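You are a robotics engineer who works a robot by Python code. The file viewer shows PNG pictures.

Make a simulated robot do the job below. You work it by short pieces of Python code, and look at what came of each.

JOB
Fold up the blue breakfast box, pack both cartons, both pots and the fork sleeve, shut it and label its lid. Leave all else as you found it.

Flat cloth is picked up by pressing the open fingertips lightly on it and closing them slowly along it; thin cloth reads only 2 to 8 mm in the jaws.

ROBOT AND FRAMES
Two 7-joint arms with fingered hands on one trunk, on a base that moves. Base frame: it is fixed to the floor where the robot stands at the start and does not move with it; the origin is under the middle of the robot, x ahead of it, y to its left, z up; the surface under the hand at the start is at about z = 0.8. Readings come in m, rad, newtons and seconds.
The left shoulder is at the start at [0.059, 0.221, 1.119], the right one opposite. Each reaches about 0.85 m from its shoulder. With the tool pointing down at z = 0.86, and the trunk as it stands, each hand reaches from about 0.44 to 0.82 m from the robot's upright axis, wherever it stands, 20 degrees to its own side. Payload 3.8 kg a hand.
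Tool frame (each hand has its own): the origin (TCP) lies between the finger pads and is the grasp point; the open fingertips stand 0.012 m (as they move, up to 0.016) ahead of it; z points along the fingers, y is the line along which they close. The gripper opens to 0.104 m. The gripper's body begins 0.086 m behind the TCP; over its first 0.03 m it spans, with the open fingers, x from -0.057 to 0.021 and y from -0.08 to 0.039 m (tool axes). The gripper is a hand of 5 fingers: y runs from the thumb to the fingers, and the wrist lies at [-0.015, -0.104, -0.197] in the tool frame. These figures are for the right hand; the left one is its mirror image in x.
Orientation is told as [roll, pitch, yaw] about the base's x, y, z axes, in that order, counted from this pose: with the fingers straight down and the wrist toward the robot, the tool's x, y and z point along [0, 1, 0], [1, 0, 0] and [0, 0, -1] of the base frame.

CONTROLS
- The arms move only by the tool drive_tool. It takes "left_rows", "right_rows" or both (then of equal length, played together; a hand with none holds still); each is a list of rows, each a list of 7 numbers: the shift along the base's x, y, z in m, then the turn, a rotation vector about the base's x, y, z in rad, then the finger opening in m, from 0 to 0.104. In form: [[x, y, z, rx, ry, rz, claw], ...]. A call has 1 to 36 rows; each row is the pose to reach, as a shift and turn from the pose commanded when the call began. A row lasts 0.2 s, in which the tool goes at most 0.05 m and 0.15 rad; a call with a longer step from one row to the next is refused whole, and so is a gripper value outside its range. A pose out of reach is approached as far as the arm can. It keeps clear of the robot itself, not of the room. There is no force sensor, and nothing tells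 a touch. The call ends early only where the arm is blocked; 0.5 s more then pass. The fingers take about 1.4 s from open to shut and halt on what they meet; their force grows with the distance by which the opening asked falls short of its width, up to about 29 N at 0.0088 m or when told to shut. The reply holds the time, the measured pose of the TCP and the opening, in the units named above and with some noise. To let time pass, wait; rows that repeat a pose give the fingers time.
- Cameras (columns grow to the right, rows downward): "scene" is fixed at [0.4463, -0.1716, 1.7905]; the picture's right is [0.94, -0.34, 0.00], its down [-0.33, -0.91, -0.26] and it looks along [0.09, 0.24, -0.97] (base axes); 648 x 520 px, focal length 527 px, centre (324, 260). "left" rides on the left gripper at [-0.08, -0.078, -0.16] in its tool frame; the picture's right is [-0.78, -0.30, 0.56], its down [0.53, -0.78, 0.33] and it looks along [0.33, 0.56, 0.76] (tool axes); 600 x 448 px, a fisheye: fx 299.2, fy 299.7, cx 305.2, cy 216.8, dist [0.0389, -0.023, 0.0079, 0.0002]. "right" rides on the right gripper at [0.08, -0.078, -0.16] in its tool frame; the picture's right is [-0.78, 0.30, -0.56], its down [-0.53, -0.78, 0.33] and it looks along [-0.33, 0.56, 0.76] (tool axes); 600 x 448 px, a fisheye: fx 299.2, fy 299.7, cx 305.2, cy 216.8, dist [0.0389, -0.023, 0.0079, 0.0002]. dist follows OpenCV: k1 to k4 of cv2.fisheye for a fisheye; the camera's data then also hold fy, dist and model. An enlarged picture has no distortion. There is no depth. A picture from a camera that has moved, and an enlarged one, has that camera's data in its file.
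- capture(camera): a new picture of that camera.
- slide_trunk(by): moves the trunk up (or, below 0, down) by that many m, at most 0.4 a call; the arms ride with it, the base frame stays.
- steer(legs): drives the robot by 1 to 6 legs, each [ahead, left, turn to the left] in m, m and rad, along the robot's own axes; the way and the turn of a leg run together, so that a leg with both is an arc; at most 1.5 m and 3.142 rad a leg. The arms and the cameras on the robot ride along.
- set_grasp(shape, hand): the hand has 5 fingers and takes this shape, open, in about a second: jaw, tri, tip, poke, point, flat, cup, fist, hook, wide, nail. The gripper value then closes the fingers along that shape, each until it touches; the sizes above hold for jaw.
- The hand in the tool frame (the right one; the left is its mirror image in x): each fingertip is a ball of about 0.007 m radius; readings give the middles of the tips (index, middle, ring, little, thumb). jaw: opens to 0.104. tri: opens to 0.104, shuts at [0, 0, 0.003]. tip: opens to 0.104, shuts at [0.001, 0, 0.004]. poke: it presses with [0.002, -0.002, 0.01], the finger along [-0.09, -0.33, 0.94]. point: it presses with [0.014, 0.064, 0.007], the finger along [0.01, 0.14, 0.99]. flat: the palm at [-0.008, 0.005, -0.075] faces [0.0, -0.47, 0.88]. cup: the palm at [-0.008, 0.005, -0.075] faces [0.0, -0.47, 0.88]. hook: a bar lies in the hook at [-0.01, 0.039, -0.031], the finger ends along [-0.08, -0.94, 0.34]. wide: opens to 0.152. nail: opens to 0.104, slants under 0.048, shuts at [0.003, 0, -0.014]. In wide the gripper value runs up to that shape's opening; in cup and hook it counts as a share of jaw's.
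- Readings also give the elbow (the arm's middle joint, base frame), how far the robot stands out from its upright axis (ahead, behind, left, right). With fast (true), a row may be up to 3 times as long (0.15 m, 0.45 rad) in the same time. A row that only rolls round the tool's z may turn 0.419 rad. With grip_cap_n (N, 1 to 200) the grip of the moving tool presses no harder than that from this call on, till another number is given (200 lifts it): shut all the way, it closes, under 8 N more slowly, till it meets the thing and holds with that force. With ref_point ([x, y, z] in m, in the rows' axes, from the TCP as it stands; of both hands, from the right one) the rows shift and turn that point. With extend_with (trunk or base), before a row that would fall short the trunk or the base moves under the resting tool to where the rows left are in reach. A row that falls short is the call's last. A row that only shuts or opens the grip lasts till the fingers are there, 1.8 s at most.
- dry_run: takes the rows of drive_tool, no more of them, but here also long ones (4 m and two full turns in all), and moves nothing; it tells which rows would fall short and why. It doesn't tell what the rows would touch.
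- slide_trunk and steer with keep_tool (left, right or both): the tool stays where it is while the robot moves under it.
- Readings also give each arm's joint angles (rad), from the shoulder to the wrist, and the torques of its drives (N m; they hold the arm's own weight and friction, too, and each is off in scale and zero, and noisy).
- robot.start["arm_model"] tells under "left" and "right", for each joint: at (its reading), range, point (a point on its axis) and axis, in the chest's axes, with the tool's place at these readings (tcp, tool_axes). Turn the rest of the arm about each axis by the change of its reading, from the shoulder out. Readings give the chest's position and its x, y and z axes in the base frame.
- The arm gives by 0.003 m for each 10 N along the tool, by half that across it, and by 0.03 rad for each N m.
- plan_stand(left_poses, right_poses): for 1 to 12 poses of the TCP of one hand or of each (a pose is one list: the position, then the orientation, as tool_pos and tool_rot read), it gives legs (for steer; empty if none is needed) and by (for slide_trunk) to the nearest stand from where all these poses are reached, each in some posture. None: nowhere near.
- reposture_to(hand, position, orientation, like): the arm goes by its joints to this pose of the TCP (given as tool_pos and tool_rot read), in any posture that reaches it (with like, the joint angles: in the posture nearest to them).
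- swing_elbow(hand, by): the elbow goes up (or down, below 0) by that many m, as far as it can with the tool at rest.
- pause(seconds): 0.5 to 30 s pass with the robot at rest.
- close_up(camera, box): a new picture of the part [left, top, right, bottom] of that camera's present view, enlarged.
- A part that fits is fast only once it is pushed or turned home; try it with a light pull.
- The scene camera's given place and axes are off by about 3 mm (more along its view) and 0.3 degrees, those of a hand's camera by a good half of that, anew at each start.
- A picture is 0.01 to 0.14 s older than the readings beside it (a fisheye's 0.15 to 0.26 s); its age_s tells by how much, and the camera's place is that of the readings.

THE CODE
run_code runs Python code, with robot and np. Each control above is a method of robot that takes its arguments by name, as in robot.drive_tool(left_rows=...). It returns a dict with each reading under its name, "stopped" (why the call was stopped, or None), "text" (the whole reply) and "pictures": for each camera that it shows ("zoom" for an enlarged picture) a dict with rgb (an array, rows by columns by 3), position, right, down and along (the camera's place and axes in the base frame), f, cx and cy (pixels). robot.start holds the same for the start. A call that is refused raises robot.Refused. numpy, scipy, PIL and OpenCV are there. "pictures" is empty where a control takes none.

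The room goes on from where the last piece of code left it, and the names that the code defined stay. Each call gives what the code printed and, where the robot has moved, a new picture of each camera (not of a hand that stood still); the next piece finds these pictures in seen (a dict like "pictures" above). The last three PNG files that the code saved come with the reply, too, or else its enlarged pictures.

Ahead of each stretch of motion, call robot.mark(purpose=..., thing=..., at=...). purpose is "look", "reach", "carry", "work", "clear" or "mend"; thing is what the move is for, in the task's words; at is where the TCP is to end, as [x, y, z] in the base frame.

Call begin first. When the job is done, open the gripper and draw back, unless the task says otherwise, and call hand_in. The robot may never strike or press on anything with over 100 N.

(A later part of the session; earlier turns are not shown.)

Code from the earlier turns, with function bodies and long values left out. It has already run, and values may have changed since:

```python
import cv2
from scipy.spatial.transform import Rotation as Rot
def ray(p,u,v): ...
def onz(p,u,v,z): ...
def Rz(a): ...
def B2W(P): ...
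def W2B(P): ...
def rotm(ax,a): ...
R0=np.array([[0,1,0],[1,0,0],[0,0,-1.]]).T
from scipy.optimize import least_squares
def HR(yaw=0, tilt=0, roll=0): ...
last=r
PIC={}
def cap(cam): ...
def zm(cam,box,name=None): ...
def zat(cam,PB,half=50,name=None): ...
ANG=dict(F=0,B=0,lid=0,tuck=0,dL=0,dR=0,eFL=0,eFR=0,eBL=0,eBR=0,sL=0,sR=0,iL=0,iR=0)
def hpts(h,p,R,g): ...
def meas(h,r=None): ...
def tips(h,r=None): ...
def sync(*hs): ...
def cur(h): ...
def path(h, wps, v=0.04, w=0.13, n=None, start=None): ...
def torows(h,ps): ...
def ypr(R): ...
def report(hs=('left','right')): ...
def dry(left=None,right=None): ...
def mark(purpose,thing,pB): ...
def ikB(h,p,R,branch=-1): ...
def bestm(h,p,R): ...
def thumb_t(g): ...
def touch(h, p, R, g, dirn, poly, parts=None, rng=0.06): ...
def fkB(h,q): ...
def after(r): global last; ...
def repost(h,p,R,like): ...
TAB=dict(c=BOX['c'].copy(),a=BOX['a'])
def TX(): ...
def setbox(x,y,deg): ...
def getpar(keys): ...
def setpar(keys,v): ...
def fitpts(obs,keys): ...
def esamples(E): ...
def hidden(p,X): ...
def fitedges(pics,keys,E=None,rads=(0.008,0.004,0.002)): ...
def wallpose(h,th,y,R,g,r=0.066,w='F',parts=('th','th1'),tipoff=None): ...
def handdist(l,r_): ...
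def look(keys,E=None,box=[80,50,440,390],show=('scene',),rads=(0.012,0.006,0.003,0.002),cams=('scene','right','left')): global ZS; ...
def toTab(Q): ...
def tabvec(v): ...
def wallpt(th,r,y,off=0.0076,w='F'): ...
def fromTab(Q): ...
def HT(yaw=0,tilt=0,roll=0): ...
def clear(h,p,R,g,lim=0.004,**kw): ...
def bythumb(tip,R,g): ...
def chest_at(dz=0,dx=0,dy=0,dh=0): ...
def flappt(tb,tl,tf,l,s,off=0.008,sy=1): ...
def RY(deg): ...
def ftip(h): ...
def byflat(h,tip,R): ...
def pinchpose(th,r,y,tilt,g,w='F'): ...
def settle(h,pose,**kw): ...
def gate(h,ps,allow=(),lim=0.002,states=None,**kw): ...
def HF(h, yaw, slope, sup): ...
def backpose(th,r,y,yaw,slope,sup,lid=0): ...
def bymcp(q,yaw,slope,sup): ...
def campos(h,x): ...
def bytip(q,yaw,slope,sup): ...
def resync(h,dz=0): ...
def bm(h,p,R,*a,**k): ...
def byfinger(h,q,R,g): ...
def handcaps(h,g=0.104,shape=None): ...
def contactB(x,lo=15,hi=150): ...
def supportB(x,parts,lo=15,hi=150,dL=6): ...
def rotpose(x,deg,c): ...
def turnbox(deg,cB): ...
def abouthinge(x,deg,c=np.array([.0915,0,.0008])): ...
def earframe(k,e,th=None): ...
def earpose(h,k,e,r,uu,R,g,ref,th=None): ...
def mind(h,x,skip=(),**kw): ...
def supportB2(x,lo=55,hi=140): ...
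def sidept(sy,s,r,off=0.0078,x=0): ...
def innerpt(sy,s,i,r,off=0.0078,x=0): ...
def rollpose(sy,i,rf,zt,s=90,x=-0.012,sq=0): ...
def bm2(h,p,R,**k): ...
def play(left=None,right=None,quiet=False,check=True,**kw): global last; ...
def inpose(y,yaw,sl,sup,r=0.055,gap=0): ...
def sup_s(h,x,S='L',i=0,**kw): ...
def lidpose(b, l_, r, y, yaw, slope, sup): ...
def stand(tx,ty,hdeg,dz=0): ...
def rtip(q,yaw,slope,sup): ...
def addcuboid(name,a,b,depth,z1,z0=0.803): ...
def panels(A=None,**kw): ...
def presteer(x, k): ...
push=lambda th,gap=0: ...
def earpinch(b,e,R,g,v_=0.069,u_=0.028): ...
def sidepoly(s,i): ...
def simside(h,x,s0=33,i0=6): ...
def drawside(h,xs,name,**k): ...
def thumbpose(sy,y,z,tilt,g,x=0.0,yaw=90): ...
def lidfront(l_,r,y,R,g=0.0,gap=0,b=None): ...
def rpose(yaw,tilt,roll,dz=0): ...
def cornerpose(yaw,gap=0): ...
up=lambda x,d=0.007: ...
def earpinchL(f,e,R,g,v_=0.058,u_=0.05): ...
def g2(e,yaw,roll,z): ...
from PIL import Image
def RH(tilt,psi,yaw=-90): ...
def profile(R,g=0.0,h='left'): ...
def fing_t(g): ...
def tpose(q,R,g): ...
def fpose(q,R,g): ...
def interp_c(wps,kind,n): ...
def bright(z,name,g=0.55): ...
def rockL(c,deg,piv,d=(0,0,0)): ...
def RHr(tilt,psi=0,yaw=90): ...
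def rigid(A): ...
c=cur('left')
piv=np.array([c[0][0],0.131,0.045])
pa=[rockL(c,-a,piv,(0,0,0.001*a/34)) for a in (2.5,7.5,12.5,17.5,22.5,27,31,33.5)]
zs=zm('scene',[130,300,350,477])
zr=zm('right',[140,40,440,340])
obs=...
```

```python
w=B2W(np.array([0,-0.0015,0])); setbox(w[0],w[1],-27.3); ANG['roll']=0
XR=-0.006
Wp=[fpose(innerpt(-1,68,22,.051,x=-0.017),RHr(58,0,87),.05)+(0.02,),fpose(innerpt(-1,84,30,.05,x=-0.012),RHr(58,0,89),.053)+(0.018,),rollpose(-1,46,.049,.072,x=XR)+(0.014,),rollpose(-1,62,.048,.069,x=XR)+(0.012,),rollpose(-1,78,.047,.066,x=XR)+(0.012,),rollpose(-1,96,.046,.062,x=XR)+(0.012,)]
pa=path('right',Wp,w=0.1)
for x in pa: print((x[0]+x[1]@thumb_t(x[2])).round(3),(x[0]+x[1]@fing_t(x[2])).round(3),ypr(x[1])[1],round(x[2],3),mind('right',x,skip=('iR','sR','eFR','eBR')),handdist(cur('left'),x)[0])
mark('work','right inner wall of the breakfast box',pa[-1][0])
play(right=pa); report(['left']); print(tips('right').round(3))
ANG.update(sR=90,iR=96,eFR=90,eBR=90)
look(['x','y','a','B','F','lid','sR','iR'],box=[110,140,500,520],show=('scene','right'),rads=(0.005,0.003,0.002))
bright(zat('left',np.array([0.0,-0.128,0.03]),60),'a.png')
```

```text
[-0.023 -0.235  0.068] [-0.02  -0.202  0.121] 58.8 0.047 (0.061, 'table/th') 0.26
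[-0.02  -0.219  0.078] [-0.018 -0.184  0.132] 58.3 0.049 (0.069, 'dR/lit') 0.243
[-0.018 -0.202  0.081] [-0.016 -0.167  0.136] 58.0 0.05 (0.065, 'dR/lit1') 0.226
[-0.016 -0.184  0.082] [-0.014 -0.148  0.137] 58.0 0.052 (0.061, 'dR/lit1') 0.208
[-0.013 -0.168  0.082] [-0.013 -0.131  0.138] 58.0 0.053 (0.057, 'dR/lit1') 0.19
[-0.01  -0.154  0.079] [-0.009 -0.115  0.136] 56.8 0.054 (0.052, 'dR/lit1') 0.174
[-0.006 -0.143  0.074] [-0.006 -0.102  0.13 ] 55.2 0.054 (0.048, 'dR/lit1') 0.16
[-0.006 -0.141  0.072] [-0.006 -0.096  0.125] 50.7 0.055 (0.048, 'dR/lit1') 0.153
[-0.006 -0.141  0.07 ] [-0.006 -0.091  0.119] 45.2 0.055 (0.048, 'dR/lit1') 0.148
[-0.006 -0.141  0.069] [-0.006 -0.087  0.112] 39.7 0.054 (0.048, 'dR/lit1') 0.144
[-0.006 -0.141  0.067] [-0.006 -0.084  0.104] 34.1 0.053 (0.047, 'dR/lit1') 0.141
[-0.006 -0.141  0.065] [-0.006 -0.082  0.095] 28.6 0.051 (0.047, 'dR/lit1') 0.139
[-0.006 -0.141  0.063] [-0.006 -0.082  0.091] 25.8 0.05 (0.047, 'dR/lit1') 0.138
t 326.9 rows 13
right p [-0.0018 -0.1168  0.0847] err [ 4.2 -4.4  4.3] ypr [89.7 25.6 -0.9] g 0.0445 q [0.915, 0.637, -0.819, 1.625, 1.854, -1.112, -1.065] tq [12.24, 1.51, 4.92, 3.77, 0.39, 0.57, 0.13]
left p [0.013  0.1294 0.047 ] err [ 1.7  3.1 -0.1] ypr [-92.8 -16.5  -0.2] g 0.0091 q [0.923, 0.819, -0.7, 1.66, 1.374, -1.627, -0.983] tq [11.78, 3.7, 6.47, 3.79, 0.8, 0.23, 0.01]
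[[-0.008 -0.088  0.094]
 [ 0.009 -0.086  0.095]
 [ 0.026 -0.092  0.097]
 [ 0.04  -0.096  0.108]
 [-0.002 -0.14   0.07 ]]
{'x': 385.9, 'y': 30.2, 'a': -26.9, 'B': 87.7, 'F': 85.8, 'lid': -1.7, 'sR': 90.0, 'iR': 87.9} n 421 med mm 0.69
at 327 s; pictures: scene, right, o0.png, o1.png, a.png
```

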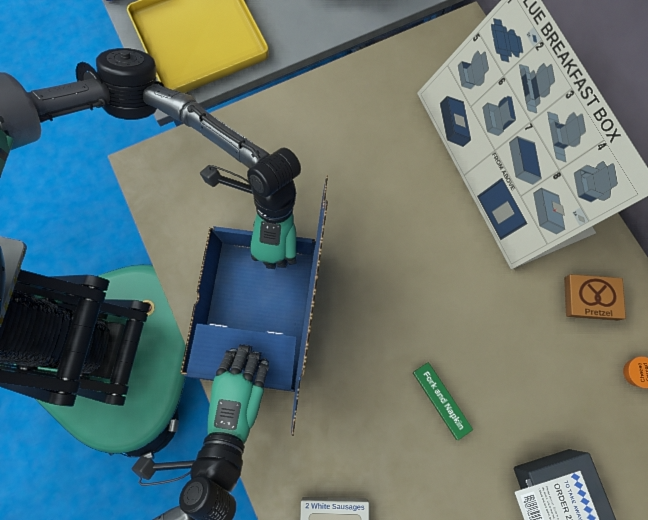

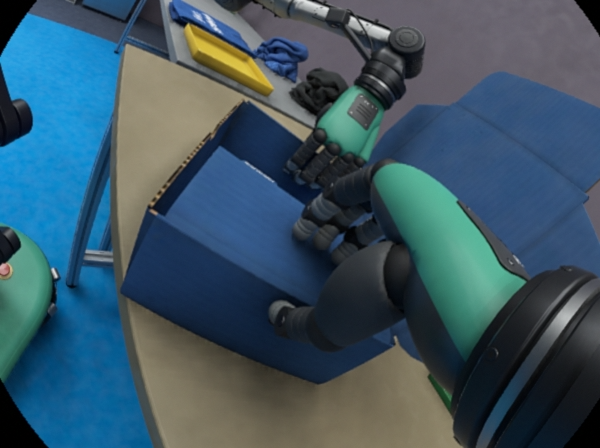

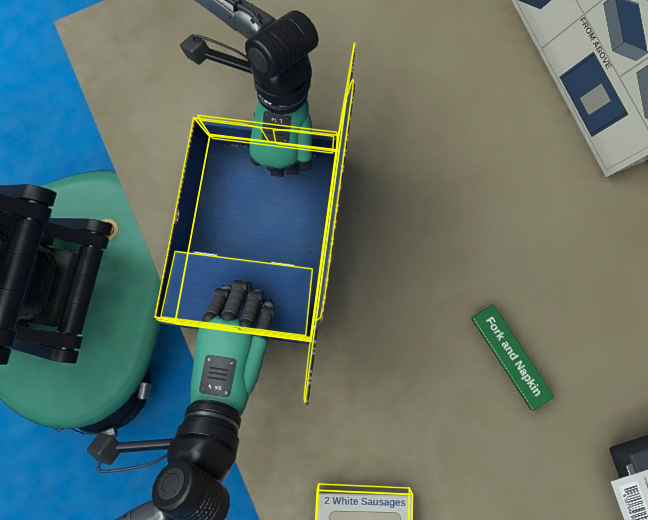

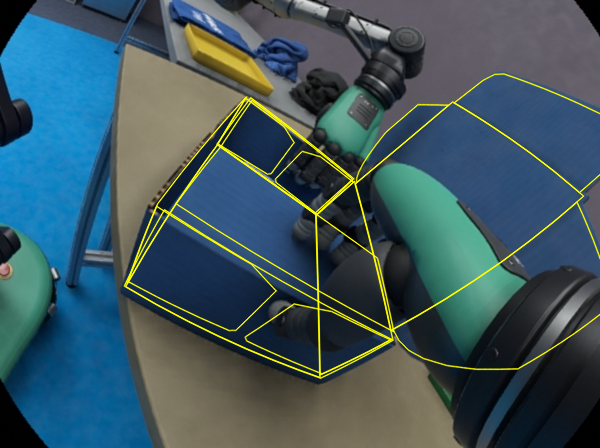

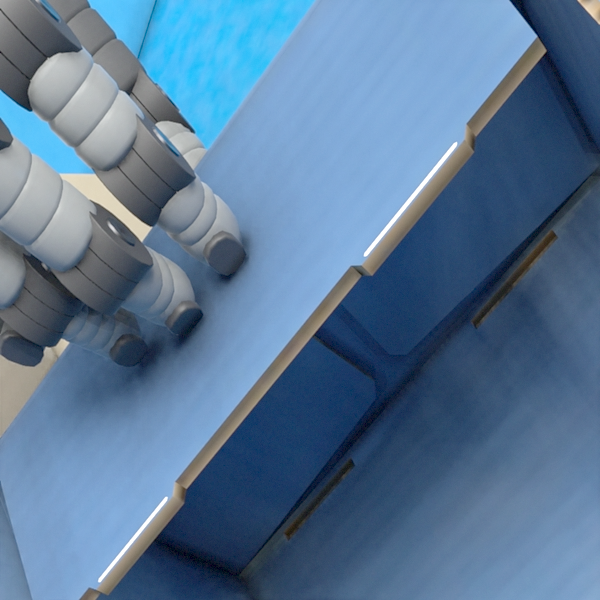

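```python
off=np.array([-0.002,0.001,-0.003])
Wp=[rollpose(-1,120,.045,.057,x=XR),rollpose(-1,140,.047,.051,x=XR),rollpose(-1,158,.049,.045,x=XR)]
Wp=[(x[0]+off,x[1],x[2]) for x in Wp]
pa=path('right',Wp,v=0.009,w=0.085)
e=pa[-1]; print(e[0],ypr(e[1]),e[2])
z0=e[0][2]
for y,t,g,dz in [(-0.1225,-4,0.016,0),(-0.1245,-3,0.008,0),(-0.126,0,0.0,0.0005),(-0.127,4,0.0,0.0015),(-0.128,8,0.0,0.003),(-0.129,11,0.0,0.004),(-0.1295,12,0.0,0.0045)]:
    pa.append((np.array([XR-0.002,y+0.001,z0+dz]),RHr(t),g))
mark('work','right inner wall of the breakfast box',pa[-1][0])
play(right=pa,grip_cap_n=200); report(['left']); print(tips('right').round(3))
cap('left'); bright(zat('left',np.array([0.0,-0.128,0.02]),55),'a.png')
bright(zm('scene',[160,200,380,420]),'b.png',0.7)
```

```text
[-0.008      -0.11940792  0.04482174] [90.  -4.2  0. ] 0.024381887994898023
t 331.3 rows 15
right p [-0.0043 -0.1314  0.0536] err [ 3.7 -2.9  4.3] ypr [89.7 11.9 -0.6] g 0.0189 q [1.016, 0.639, -0.955, 1.628, 1.681, -1.161, -0.937] tq [14.55, -0.32, 8.08, 4.58, 1.16, 1.03, 0.16]
left p [0.014  0.1267 0.0472] err [1.7 3.2 0.1] ypr [-93.2 -16.5  -0.2] g 0.009 q [0.923, 0.82, -0.698, 1.662, 1.374, -1.627, -0.983] tq [11.61, 3.21, 6.39, 3.52, 0.58, 0.39, -0.07]
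[[-0.011 -0.115  0.053]
 [ 0.005 -0.114  0.055]
 [ 0.024 -0.112  0.059]
 [ 0.038 -0.119  0.069]
 [-0.005 -0.144  0.049]]
at 331 s; pictures: scene, right, a.png, b.png
```

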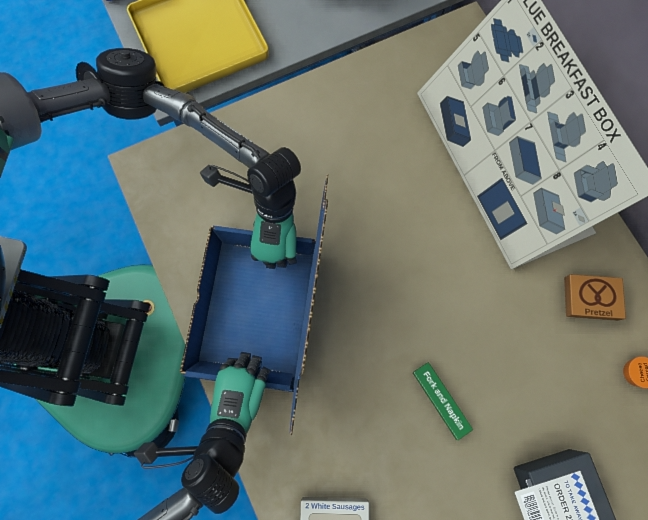

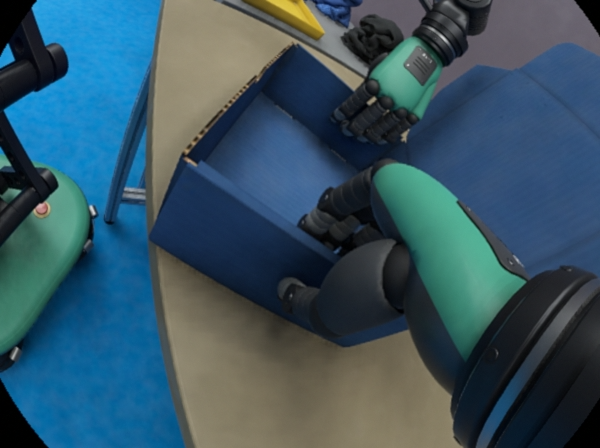

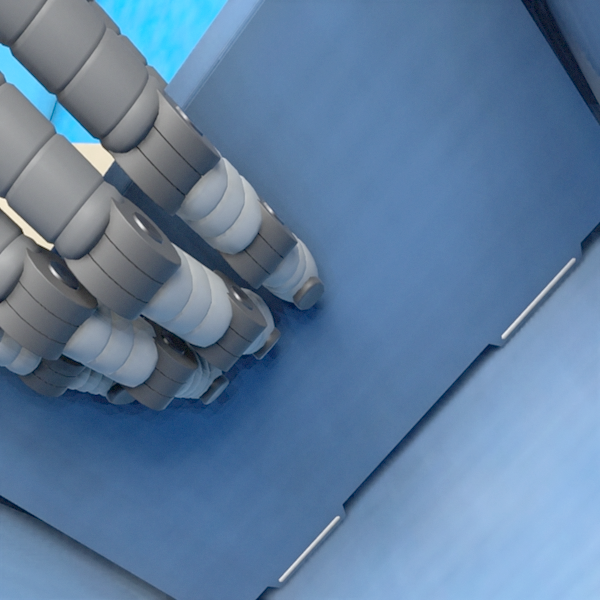

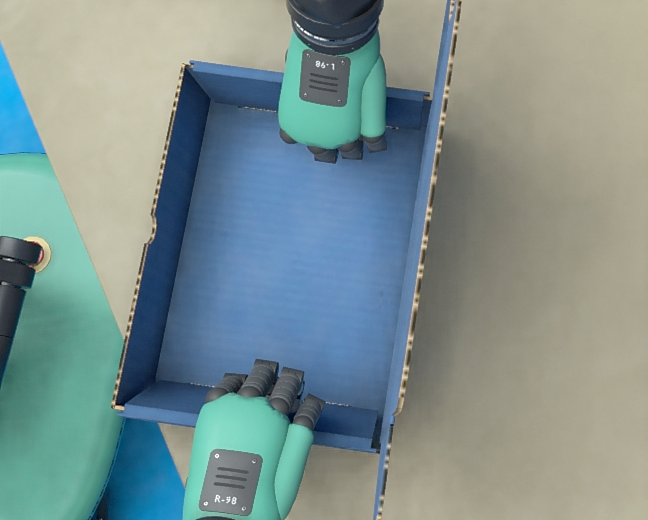

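```python
def rockR(c,deg,piv,d=(0,0,0)):
    Q=rotm([1,0,0],np.radians(deg)); return (piv+Q@(c[0]-piv)+np.array(d),Q@c[1],c[2])
c=cur('right'); th=np.array([XR,-0.141,0.046])
pa=[rockR(c,a,th,(0,dy,dz)) for a,dy,dz in [(1.5,-0.0004,0.0003),(3.5,-0.0008,0.0006),(5.5,-0.0012,0.0008),(7,-0.0015,0.001),(7,-0.0015,0.001)]]
print(pa[-1][0],ypr(pa[-1][1]))
play(right=pa); report(['left']); print(tips('right').round(3))
cap('left'); bright(zat('left',np.array([0.0,-0.128,0.02]),55),'a.png')
```

```text
[-0.008      -0.13049799  0.05182034] [90. 19.  0.]
t 332.8 rows 5
right p [-0.0047 -0.1326  0.0551] err [ 3.3 -2.1  3.3] ypr [89.9 18.4 -0.6] g 0.0145 q [0.948, 0.653, -0.892, 1.611, 1.778, -1.134, -1.044] tq [15.05, 1.09, 8.89, 4.35, 1.34, 1.3, 0.16]
left p [0.0125 0.1256 0.0473] err [0.2 2.  0.2] ypr [-93.3 -16.4  -0.2] g 0.0088 q [0.923, 0.819, -0.698, 1.662, 1.375, -1.627, -0.983] tq [11.13, 3.5, 6.14, 2.78, 0.38, -0.02, -0.06]
[[-0.01  -0.118  0.055]
 [ 0.005 -0.117  0.056]
 [ 0.022 -0.117  0.061]
 [ 0.038 -0.122  0.072]
 [-0.005 -0.143  0.05 ]]
at 333 s; pictures: scene, right, a.png
```

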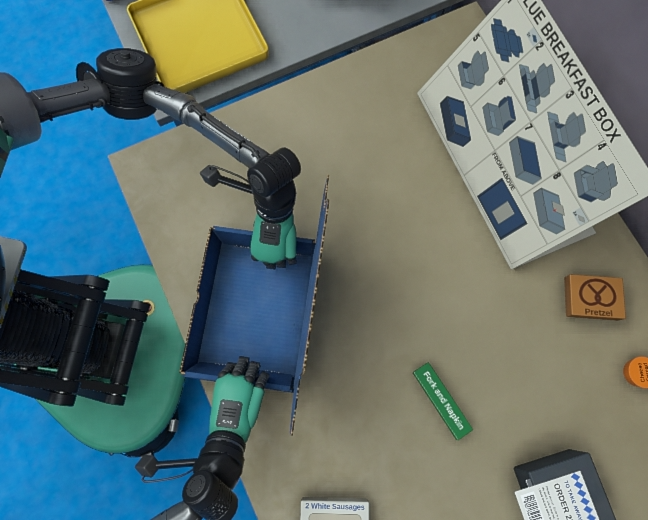

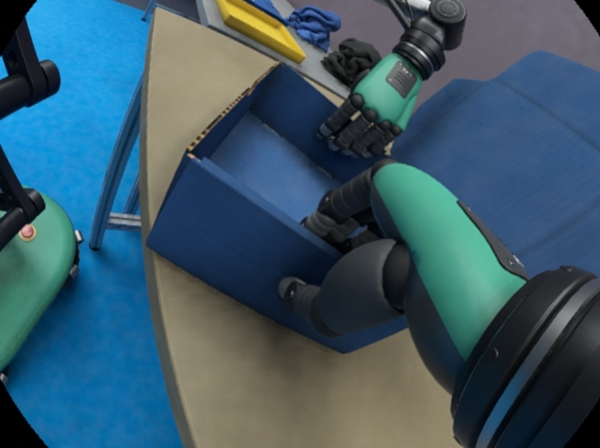

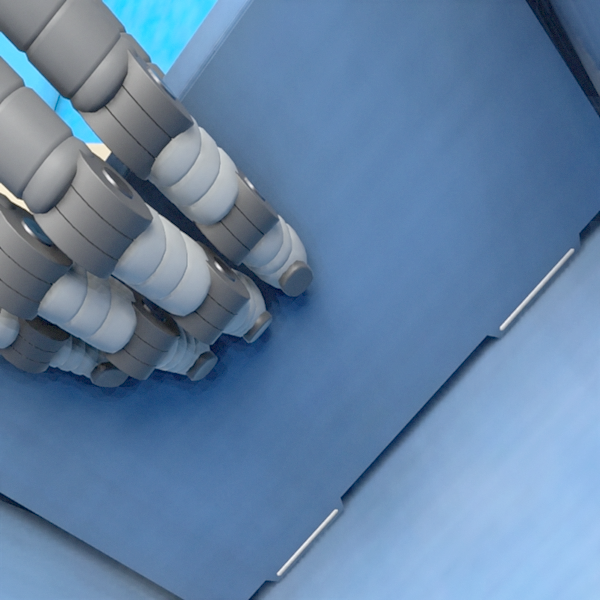

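```python
c=cur('right'); x_=XR-0.002
pa=[(np.array([x_,-0.1285,0.051]),RHr(15),0.018),(np.array([x_,-0.1255,0.048]),RHr(9),0.027),(np.array([x_,-0.123,0.042]),RHr(3),0.031),(np.array([x_,-0.1215,0.036]),RHr(-2),0.032),(np.array([x_,-0.1215,0.0325]),RHr(-4),0.031),
    (np.array([x_,-0.1225,0.032]),RHr(-4),0.02),(np.array([x_,-0.1235,0.032]),RHr(-4),0.008),(np.array([x_,-0.1245,0.032]),RHr(-3),0.0),(np.array([x_,-0.1255,0.033]),RHr(1),0.0),(np.array([x_,-0.127,0.0345]),RHr(5),0.0),(np.array([x_,-0.128,0.0355]),RHr(9),0.0),(np.array([x_,-0.129,0.036]),RHr(11),0.0)]
ANG.update(iR=164)
print([clear('right',x[0]+[0.003,-0.002,0.0035],x[1],max(x[2],0.015),lim=0.001) for x in pa[3:]])
play(right=pa); report(['left']); print(tips('right').round(3))
cap('left'); bright(zat('left',np.array([0.0,-0.128,0.02]),55),'a.png')
```

```text
[[], ['iR/idx 1'], ['sR/th 1', 'iR/idx -5'], ['sR/th -1', 'iR/idx -9'], ['sR/th 0', 'iR/idx -8'], ['iR/idx -8'], ['iR/ring -8'], ['iR/ring -9'], ['iR/lit -8']]
t 335.9 rows 12
right p [-0.0029 -0.1336  0.0385] err [ 5.1 -4.6  2.5] ypr [89.8 10.3 -0.5] g 0.0119 q [1.018, 0.632, -0.981, 1.604, 1.663, -1.157, -0.951] tq [15.63, -2.23, 8.15, 4.92, 1.55, 1.6, 0.2]
left p [0.0133 0.1265 0.0476] err [1.  2.9 0.5] ypr [-93.1 -16.7  -0.1] g 0.0083 q [0.923, 0.82, -0.698, 1.66, 1.374, -1.627, -0.984] tq [12.08, 1.34, 6.33, 3.8, 1.07, 0.55, -0.03]
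[[-0.009 -0.122  0.037]
 [ 0.008 -0.122  0.038]
 [ 0.025 -0.121  0.042]
 [ 0.04  -0.122  0.053]
 [-0.004 -0.14   0.036]]
at 336 s; pictures: scene, right, a.png
```

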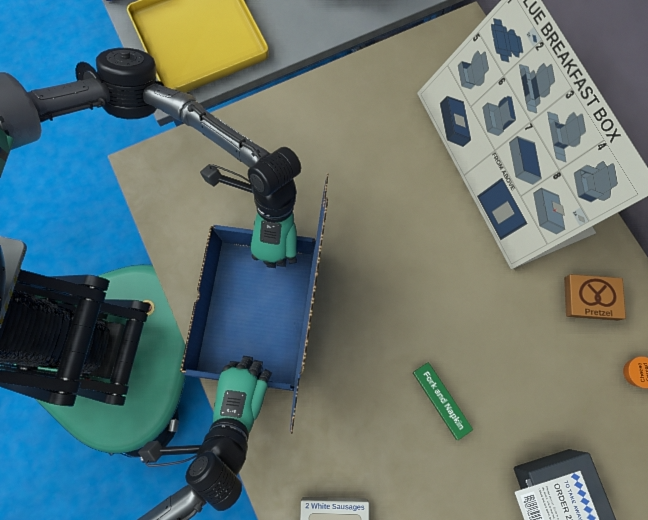

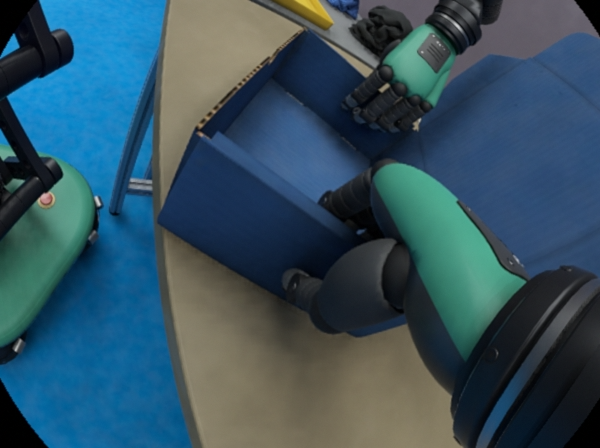

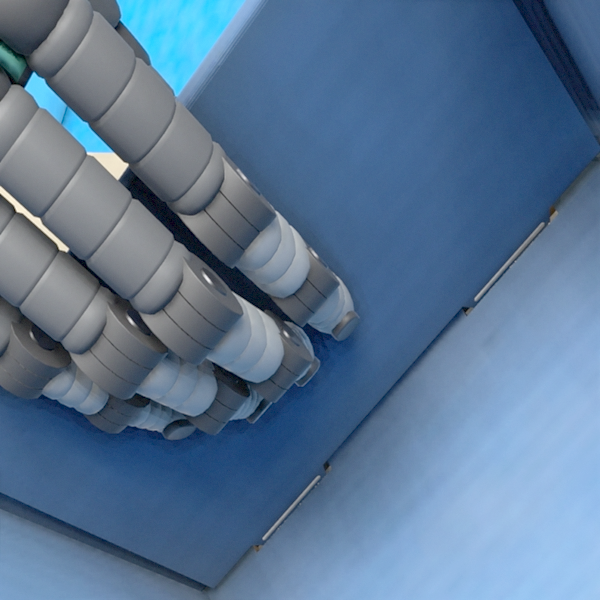

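```python
c=cur('right'); th=np.array([XR,-0.131,0.036])
pa=[rockR(c,a,th,(dx,dy,dz)) for a,dx,dy,dz in [(-2,0.0005,-0.001,-0.0005),(-6,0.001,-0.002,-0.0015),(-10,0.0015,-0.003,-0.0028),(-13,0.002,-0.003,-0.004),(-14,0.002,-0.003,-0.0045)]]
mark('work','right inner wall of the breakfast box',pa[-1][0])
play(right=pa); report(['left']); print(tips('right').round(3))
cap('left'); bright(zat('left',np.array([0.0,-0.128,0.02]),55),'a.png')
bright(zat('right',np.array([0.0,0.128,0.02]),55),'b.png')
bright(zat('right',np.array([-0.07,-0.128,0.07]),55),'c.png')
```

```text
t 337.2 rows 5
right p [-0.0026 -0.1337  0.0349] err [ 3.4 -1.6  3.9] ypr [90.  -3.1 -0.9] g 0.0117 q [1.14, 0.569, -1.091, 1.604, 1.485, -1.267, -0.777] tq [14.07, -0.51, 6.71, 3.28, 0.14, 0.67, 0.24]
left p [0.012  0.1263 0.0473] err [-0.3  2.8  0.2] ypr [-93.2 -16.7  -0.1] g 0.0083 q [0.923, 0.819, -0.7, 1.66, 1.374, -1.627, -0.983] tq [12.18, 2.82, 6.75, 3.45, 0.7, 0.26, -0.06]
[[-0.008 -0.123  0.033]
 [ 0.009 -0.123  0.032]
 [ 0.025 -0.122  0.036]
 [ 0.04  -0.121  0.048]
 [-0.003 -0.142  0.034]]
at 337 s; pictures: scene, right, a.png, b.png, c.png
```

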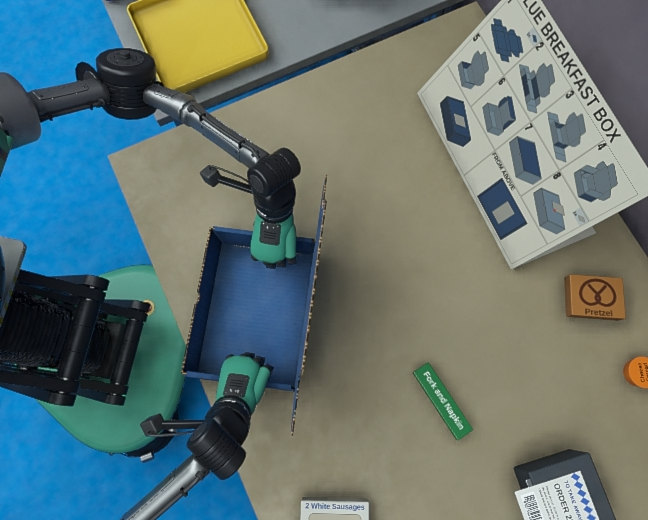

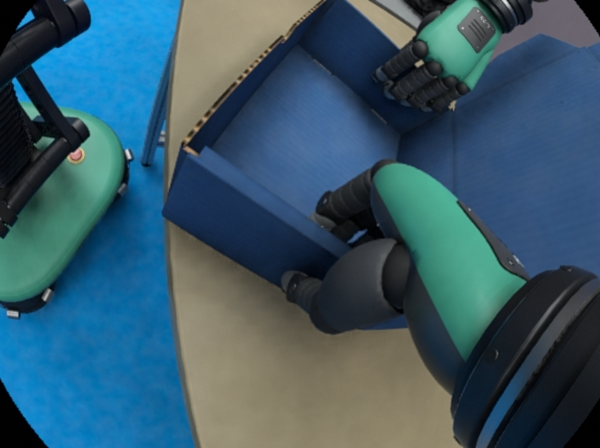

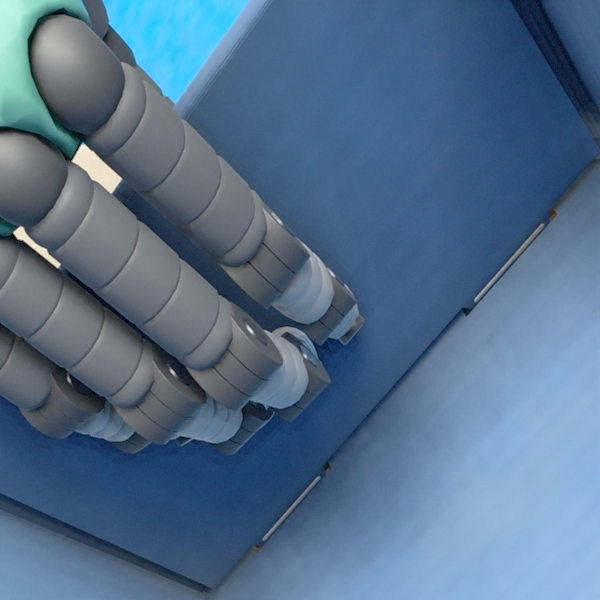

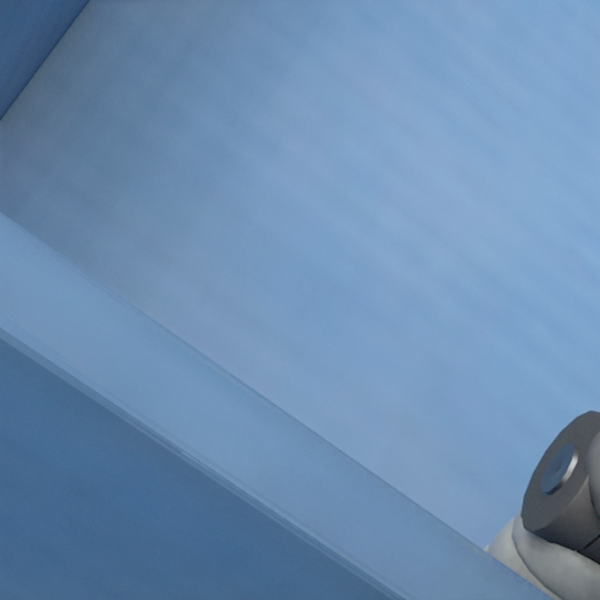

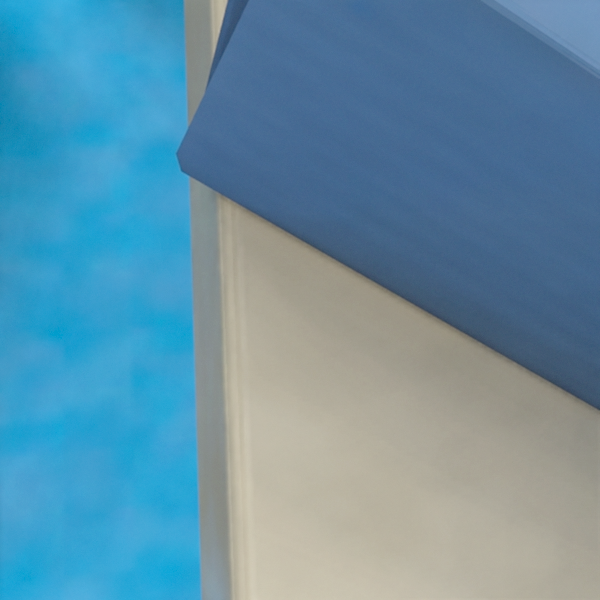

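```python
cap('right'); cap('left'); cap('scene')
ANG.update(iR=180)
look(['x','y','a','B','F','lid'],box=[110,140,500,520],show=(),rads=(0.004,0.002))
ims=[]
for cam,P_ in (('left',[-0.048,-0.126,0]),('left',[0.048,-0.126,0]),('right',[-0.048,0.126,0]),('right',[0.048,0.126,0])):
    z=zat(cam,np.array(P_),24); ims.append(cv2.resize(np.clip((z['rgb']/255.)**0.55*300,0,255).astype(np.uint8),(450,450)))
Image.fromarray(np.vstack([np.hstack(ims[:2]),np.hstack(ims[2:])])).save('a.png')
zm('scene',[330,240,648,520],'b.png')
Image.fromarray(PIC['scene']['rgb']).save('c.png')
```

```text
{'x': 390.1, 'y': 29.1, 'a': -27.3, 'B': 90.1, 'F': 82.1, 'lid': -3.9} n 338 med mm 0.73
at 337 s; pictures: a.png, b.png, c.png
```

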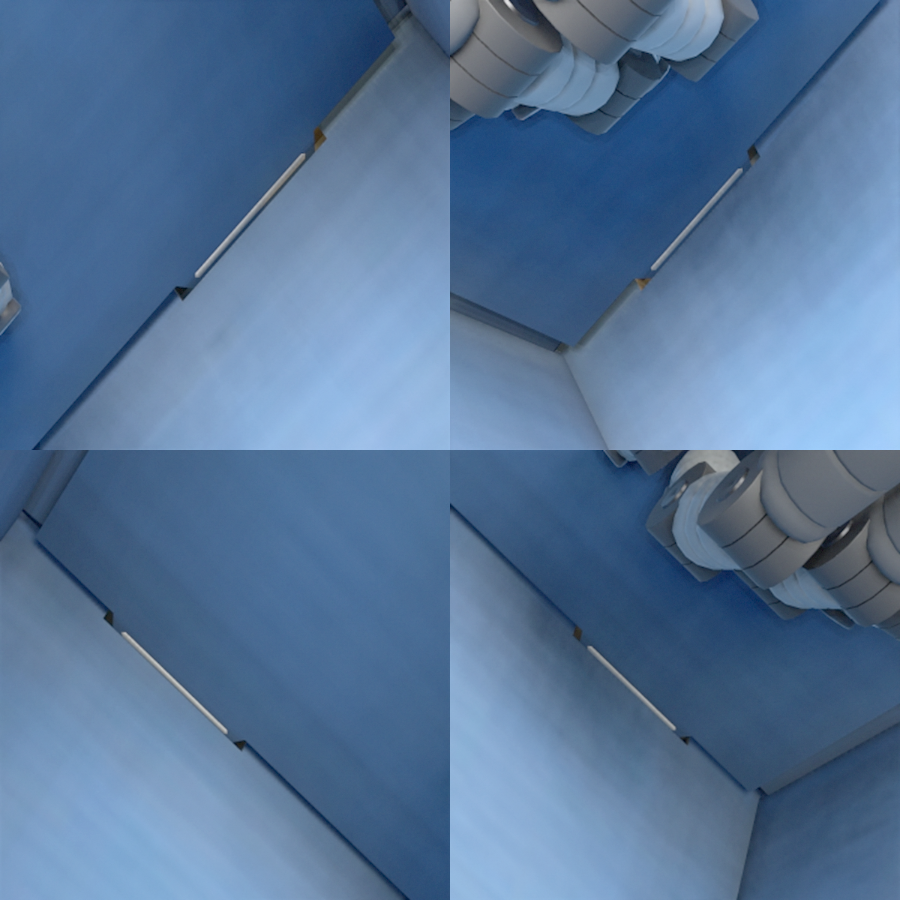

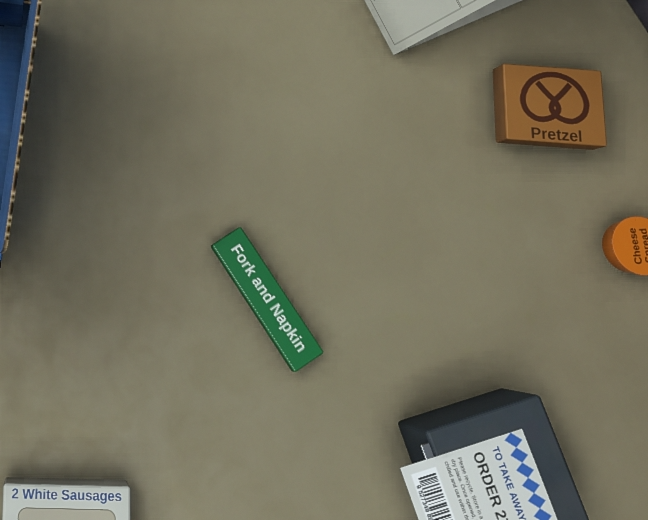

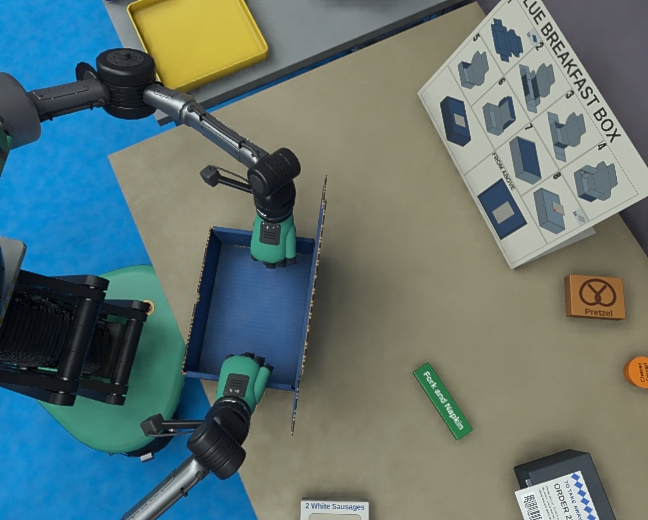

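```python
zp=zm('scene',[548,258,648,338],'a.png'); zf=zm('scene',[385,352,505,448],'b.png'); zc=zm('scene',[573,340,648,400],'c.png')
for n,(u,v) in dict(pretzel=(595,297),cheese=(640,372),fork=(443,401),saus=(335,510),disp=(560,490)).items():
    w=onz(PIC['scene'],u,v,0.83); print(n,w.round(3),toTab(W2B(w)).round(3))
print(robot.start['text'][:1500])
```

```text
pretzel [ 0.985 -0.161  0.83 ] [ 0.598 -0.414  0.026]
cheese [ 0.998 -0.31   0.83 ] [ 0.594 -0.563  0.026]
fork [ 0.647 -0.238  0.83 ] [ 0.253 -0.454  0.026]
saus [ 0.408 -0.339  0.83 ] [ 0.005 -0.528  0.026]
disp [ 0.776 -0.438  0.83 ] [ 0.36  -0.667  0.026]
t: 0.0
left_tool_pos: [0.5419, 0.2556, 1.014]
left_tool_rot: [-0.001, 0.001, -0.001]
left_finger_gap: 0.1039
left_shape: jaw
left_fingertips: [[-0.0059, 0.0578, 0.0032], [0.011, 0.0586, 0.0046], [0.0285, 0.0599, 0.0003], [0.0419, 0.0562, -0.0191], [0.0007, -0.0588, 0.0018]]
left_joint angles: [0.93, 0.553, -0.175, 1.972, 0.606, -1.929, 0.372]
left_joint torques: [12.98, 3.99, 4.79, 3.31, -0.29, 0.85, -0.09]
left_elbow: [0.2509, 0.3717, 0.9569]
right_tool_pos: [0.5094, -0.2491, 0.9452]
right_tool_rot: [-0.001, 0.001, 0.0]
right_finger_gap: 0.1037
right_shape: jaw
right_fingertips: [[0.0058, 0.0587, 0.0027], [-0.0116, 0.0585, 0.0046], [-0.0279, 0.0594, -0.0003], [-0.0434, 0.0579, -0.019], [-0.0007, -0.0597, 0.0019]]
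right_joint angles: [0.976, 1.131, -0.641, 2.147, -2.189, 1.457, -2.351]
right_joint torques: [10.63, 4.98, 7.43, 1.14, -0.56, -0.58, 0.14]
right_elbow: [0.1773, -0.4766, 1.0372]
trunk travel left (down, up): [-0.2, 0.256]
robot x, y, heading: [0.0021, 0.0009, 0.001]
stands out: [0.618, 0.316, 0.444, 0.556]
chest position: [0.0204, 0.0011, 1.1268]
chest axes: [[0.9851, 0.0, -0.1722], [0.0, 1.0, 0.0], [0.1722, 0.0, 0.9851]]
at 337 s; pictures: a.png, b.png, c.png
```

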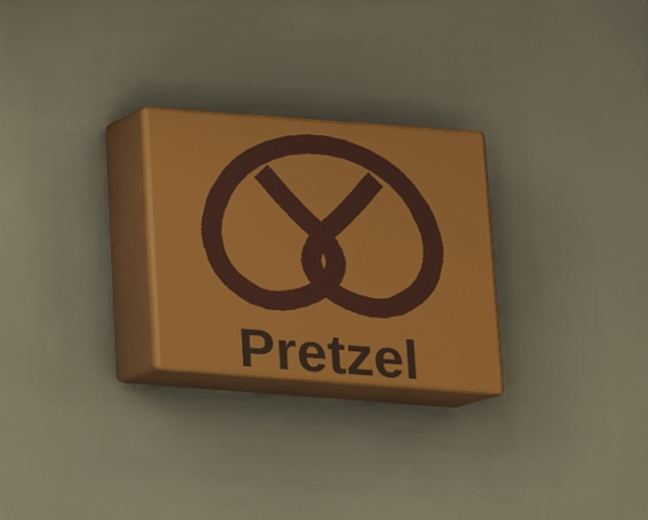

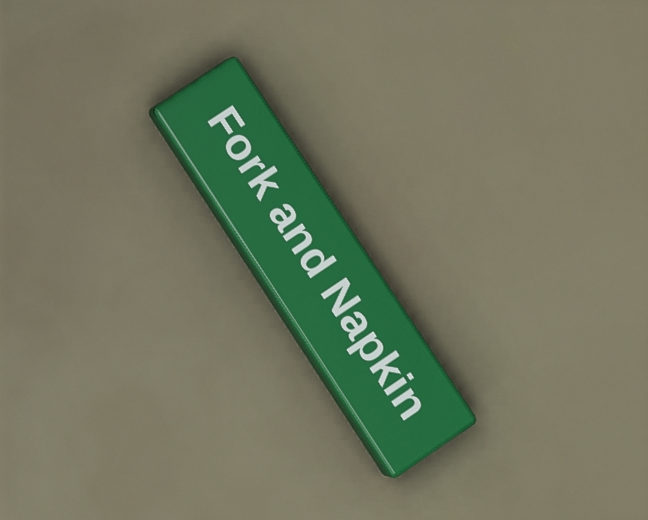

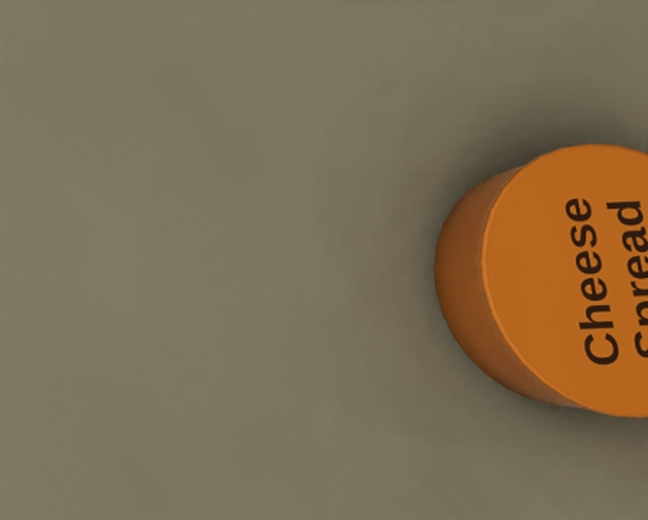

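```python
ZT=TAB['c'][2]
def W2T(w): return (np.asarray(w)-TAB['c'])@Rz(TAB['a'])
def T2W(t): return np.asarray(t)@Rz(TAB['a']).T+TAB['c']
def fitcub(obs,v0,fixed={}):
    # v: cx,cy,ang(deg, TAB),L,W,H ; obs (pic,u,v,(sx,sy,top))
    def f(v):
        out=[]
        for p,u,w,(a,b,t) in obs:
            X=T2W(np.array([v[0],v[1],0])+Rz(np.radians(v[2]))@[a*v[3]/2,b*v[4]/2,t*v[5]]); o,d=ray(p,u,w); out+=list(np.cross(d,X-o)*1e3)
        return out+[(v[k]-x)*1e4 for k,x in fixed.items()]
    s=least_squares(f,v0); print(s.x.round(4),np.abs(s.fun).max().round(2)); return s.x
IT={}
IT['pretzel']=fitcub([(zp,143,107,(-1,1,1)),(zp,486,131,(1,1,1)),(zp,504,395,(1,-1,1)),(zp,155,369,(-1,-1,1)),(zp,104,128,(-1,1,0)),(zp,116,382,(-1,-1,0)),(zp,457,409,(1,-1,0))],[0.6,-0.41,-30,0.11,0.08,0.03])
IT['fork']=fitcub([(zf,155,109,(-1,-1,1)),(zf,234,55,(-1,1,1)),(zf,479,421,(1,1,1)),(zf,396,478,(1,-1,1)),(zf,148,112,(-1,-1,0)),(zf,386,476,(1,-1,0))],[0.25,-0.45,-80,0.15,0.035,0.012])
def fitcyl(top,bot,v0):
    # top/bot: lists of (pic,u,v) on top rim / bottom rim; v: cx,cy,rt,rb,H
    def f(v):
        return [ (np.linalg.norm(W2T(onz(p,u,w,ZT+v[4]))[:2]-v[:2])-v[2])*1e3 for p,u,w in top]+[(np.linalg.norm(W2T(onz(p,u,w,ZT))[:2]-v[:2])-v[3])*1e3 for p,u,w in bot]+[(v[2]-v[3])*300]
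    s=least_squares(f,v0); print(s.x.round(4),np.abs(s.fun).max().round(2)); return s.x
IT['cheese']=fitcyl([(zc,u,v) for u,v in [(590,144),(647,156),(530,163),(492,203),(482,255),(497,318),(540,378),(590,408),(640,418)]],[(zc,u,v) for u,v in [(470,188),(444,222),(434,265),(446,320),(480,368),(520,396)]],[0.6,-0.56,0.03,0.03,0.03])
```

```text
[  0.6035  -0.415  -30.1731   0.0985   0.0766   0.0252] 0.28
[  0.2564  -0.4542 -83.8179   0.1382   0.0331   0.0132] 0.37
[ 0.6039 -0.5682  0.0277  0.0257  0.0212] 0.58
at 337 s; pictures: none, as the robot has not moved
```

```python
def R2rpy(R): return Rot.from_matrix(R@R0.T).as_euler('xyz')
def TP_(t,yaw,tilt,roll=0):
    R=Rz(TAB['a'])@HR(yaw,tilt,roll); return [*map(float,T2W(t)),*map(float,R2rpy(R))]
X,Y,hd=last['robot x, y, heading']
def afterlegs(legs):
    x,y,h=X,Y,hd
    for a,l,t in legs:
        if abs(t)<1e-6: d=np.array([a,l])
        else: d=np.array([a*np.sin(t)/t-l*(1-np.cos(t))/t,a*(1-np.cos(t))/t+l*np.sin(t)/t])
        w=Rz(h)[:2,:2]@d; x+=w[0]; y+=w[1]; h+=t
    return W2T([x,y,ZT])[:2].round(3),round(np.degrees(h-TAB['a']),1)
for nm,t in (('cheese',[0.604,-0.568,0.012]),('pretzel',[0.6035,-0.415,0.013])):
  for h in ('left','right'):
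    for yaw,tilt in ((0,0),(0,25),(60,15)):
        try:
            r=robot.plan_stand(**{h+'_poses':[TP_(t,yaw,tilt)]}); print(nm,h,yaw,tilt,{k:v for k,v in r.items() if k not in('pictures','text','stopped')}, afterlegs(r['legs']) if r.get('legs') is not None else r['text'])
        except Exception as e: print(nm,h,e)
```

```text
cheese left 0 0 {'legs': [[0.525, -0.45, 0.0], [0.0, 0.0, -0.262]], 'by': -0.1} (array([-0.271, -0.634]), np.float64(-51.1))
cheese left 0 25 {'legs': [[0.45, -0.375, 0.0], [0.0, 0.0, -0.262]], 'by': -0.1} (array([-0.287, -0.529]), np.float64(-51.1))
cheese left 60 15 {'legs': [[0.525, -0.45, 0.0], [0.0, 0.0, -0.524]], 'by': -0.1} (array([-0.271, -0.634]), np.float64(-66.1))
cheese right 0 0 {'legs': [[0.375, -0.225, 0.0], [0.0, 0.0, 1.571]], 'by': -0.1} (array([-0.26 , -0.364]), np.float64(54.0))
cheese right 0 25 {'legs': [[0.375, -0.225, 0.0], [0.0, 0.0, 1.047]], 'by': -0.1} (array([-0.26 , -0.364]), np.float64(23.9))
cheese right 60 15 {'legs': [[0.525, -0.45, 0.0], [0.0, 0.0, 1.571]], 'by': -0.1} (array([-0.271, -0.634]), np.float64(54.0))
pretzel left 0 0 {'legs': [[0.375, -0.225, 0.0], [0.0, 0.0, -0.262]], 'by': -0.1} (array([-0.26 , -0.364]), np.float64(-51.1))
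pretzel left 0 25 {'legs': [[0.45, -0.3, 0.0]], 'by': -0.1} (array([-0.243, -0.469]), np.float64(-36.1))
pretzel left 60 15 {'legs': [[0.525, -0.45, 0.0], [0.0, 0.0, -0.262]], 'by': -0.1} (array([-0.271, -0.634]), np.float64(-51.1))
pretzel right 0 0 {'legs': [[0.375, -0.225, 0.0], [0.0, 0.0, 1.571]], 'by': -0.1} (array([-0.26 , -0.364]), np.float64(54.0))
pretzel right 0 25 {'legs': [[0.375, -0.225, 0.0], [0.0, 0.0, 1.571]], 'by': -0.1} (array([-0.26 , -0.364]), np.float64(54.0))
pretzel right 60 15 {'legs': [[0.375, -0.225, 0.0], [0.0, 0.0, 1.571]], 'by': -0.1} (array([-0.26 , -0.364]), np.float64(54.0))
at 337 s; pictures: scene
```

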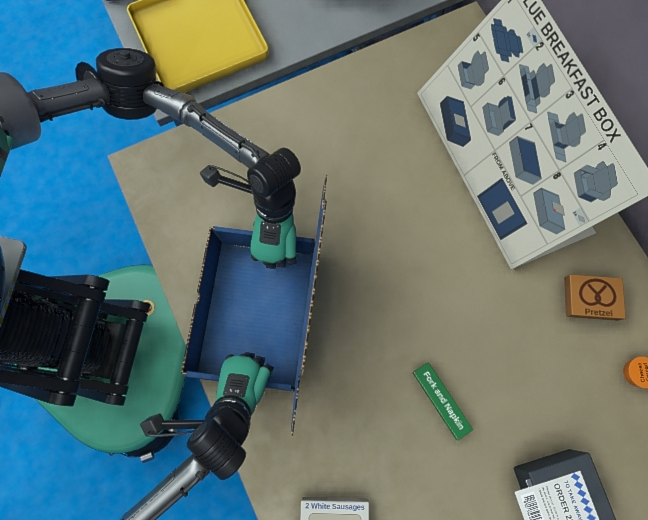

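```python
for tx in (0.66,0.72,0.8):
    for h in ('left','right'):
        r=robot.plan_stand(**{h+'_poses':[TP_([tx,-0.45,0.013],0,0)]}); print(tx,h,r.get('legs'),r.get('by'),afterlegs(r['legs']) if r.get('legs') is not None else r['text'])
print(r['text'])
zs=zm('scene',[0,230,260,440]); bright(zs,'a.png',0.6)
zr=zm('right',[0,0,240,330]); bright(zr,'b.png',0.6)
zl=zm('left',[400,0,600,200]); bright(zl,'c.png',0.6)
```

```text
0.66 left None None legs: None
by: None
0.66 right [[0.375, -0.225, 0.0], [0.0, 0.0, 1.571]] -0.1 (array([-0.26 , -0.364]), np.float64(54.0))
0.72 left None None legs: None
by: None
0.72 right None None legs: None
by: None
0.8 left None None legs: None
by: None
0.8 right None None legs: None
by: None
legs: None
by: None
at 337 s; pictures: scene, a.png, b.png, c.png
```

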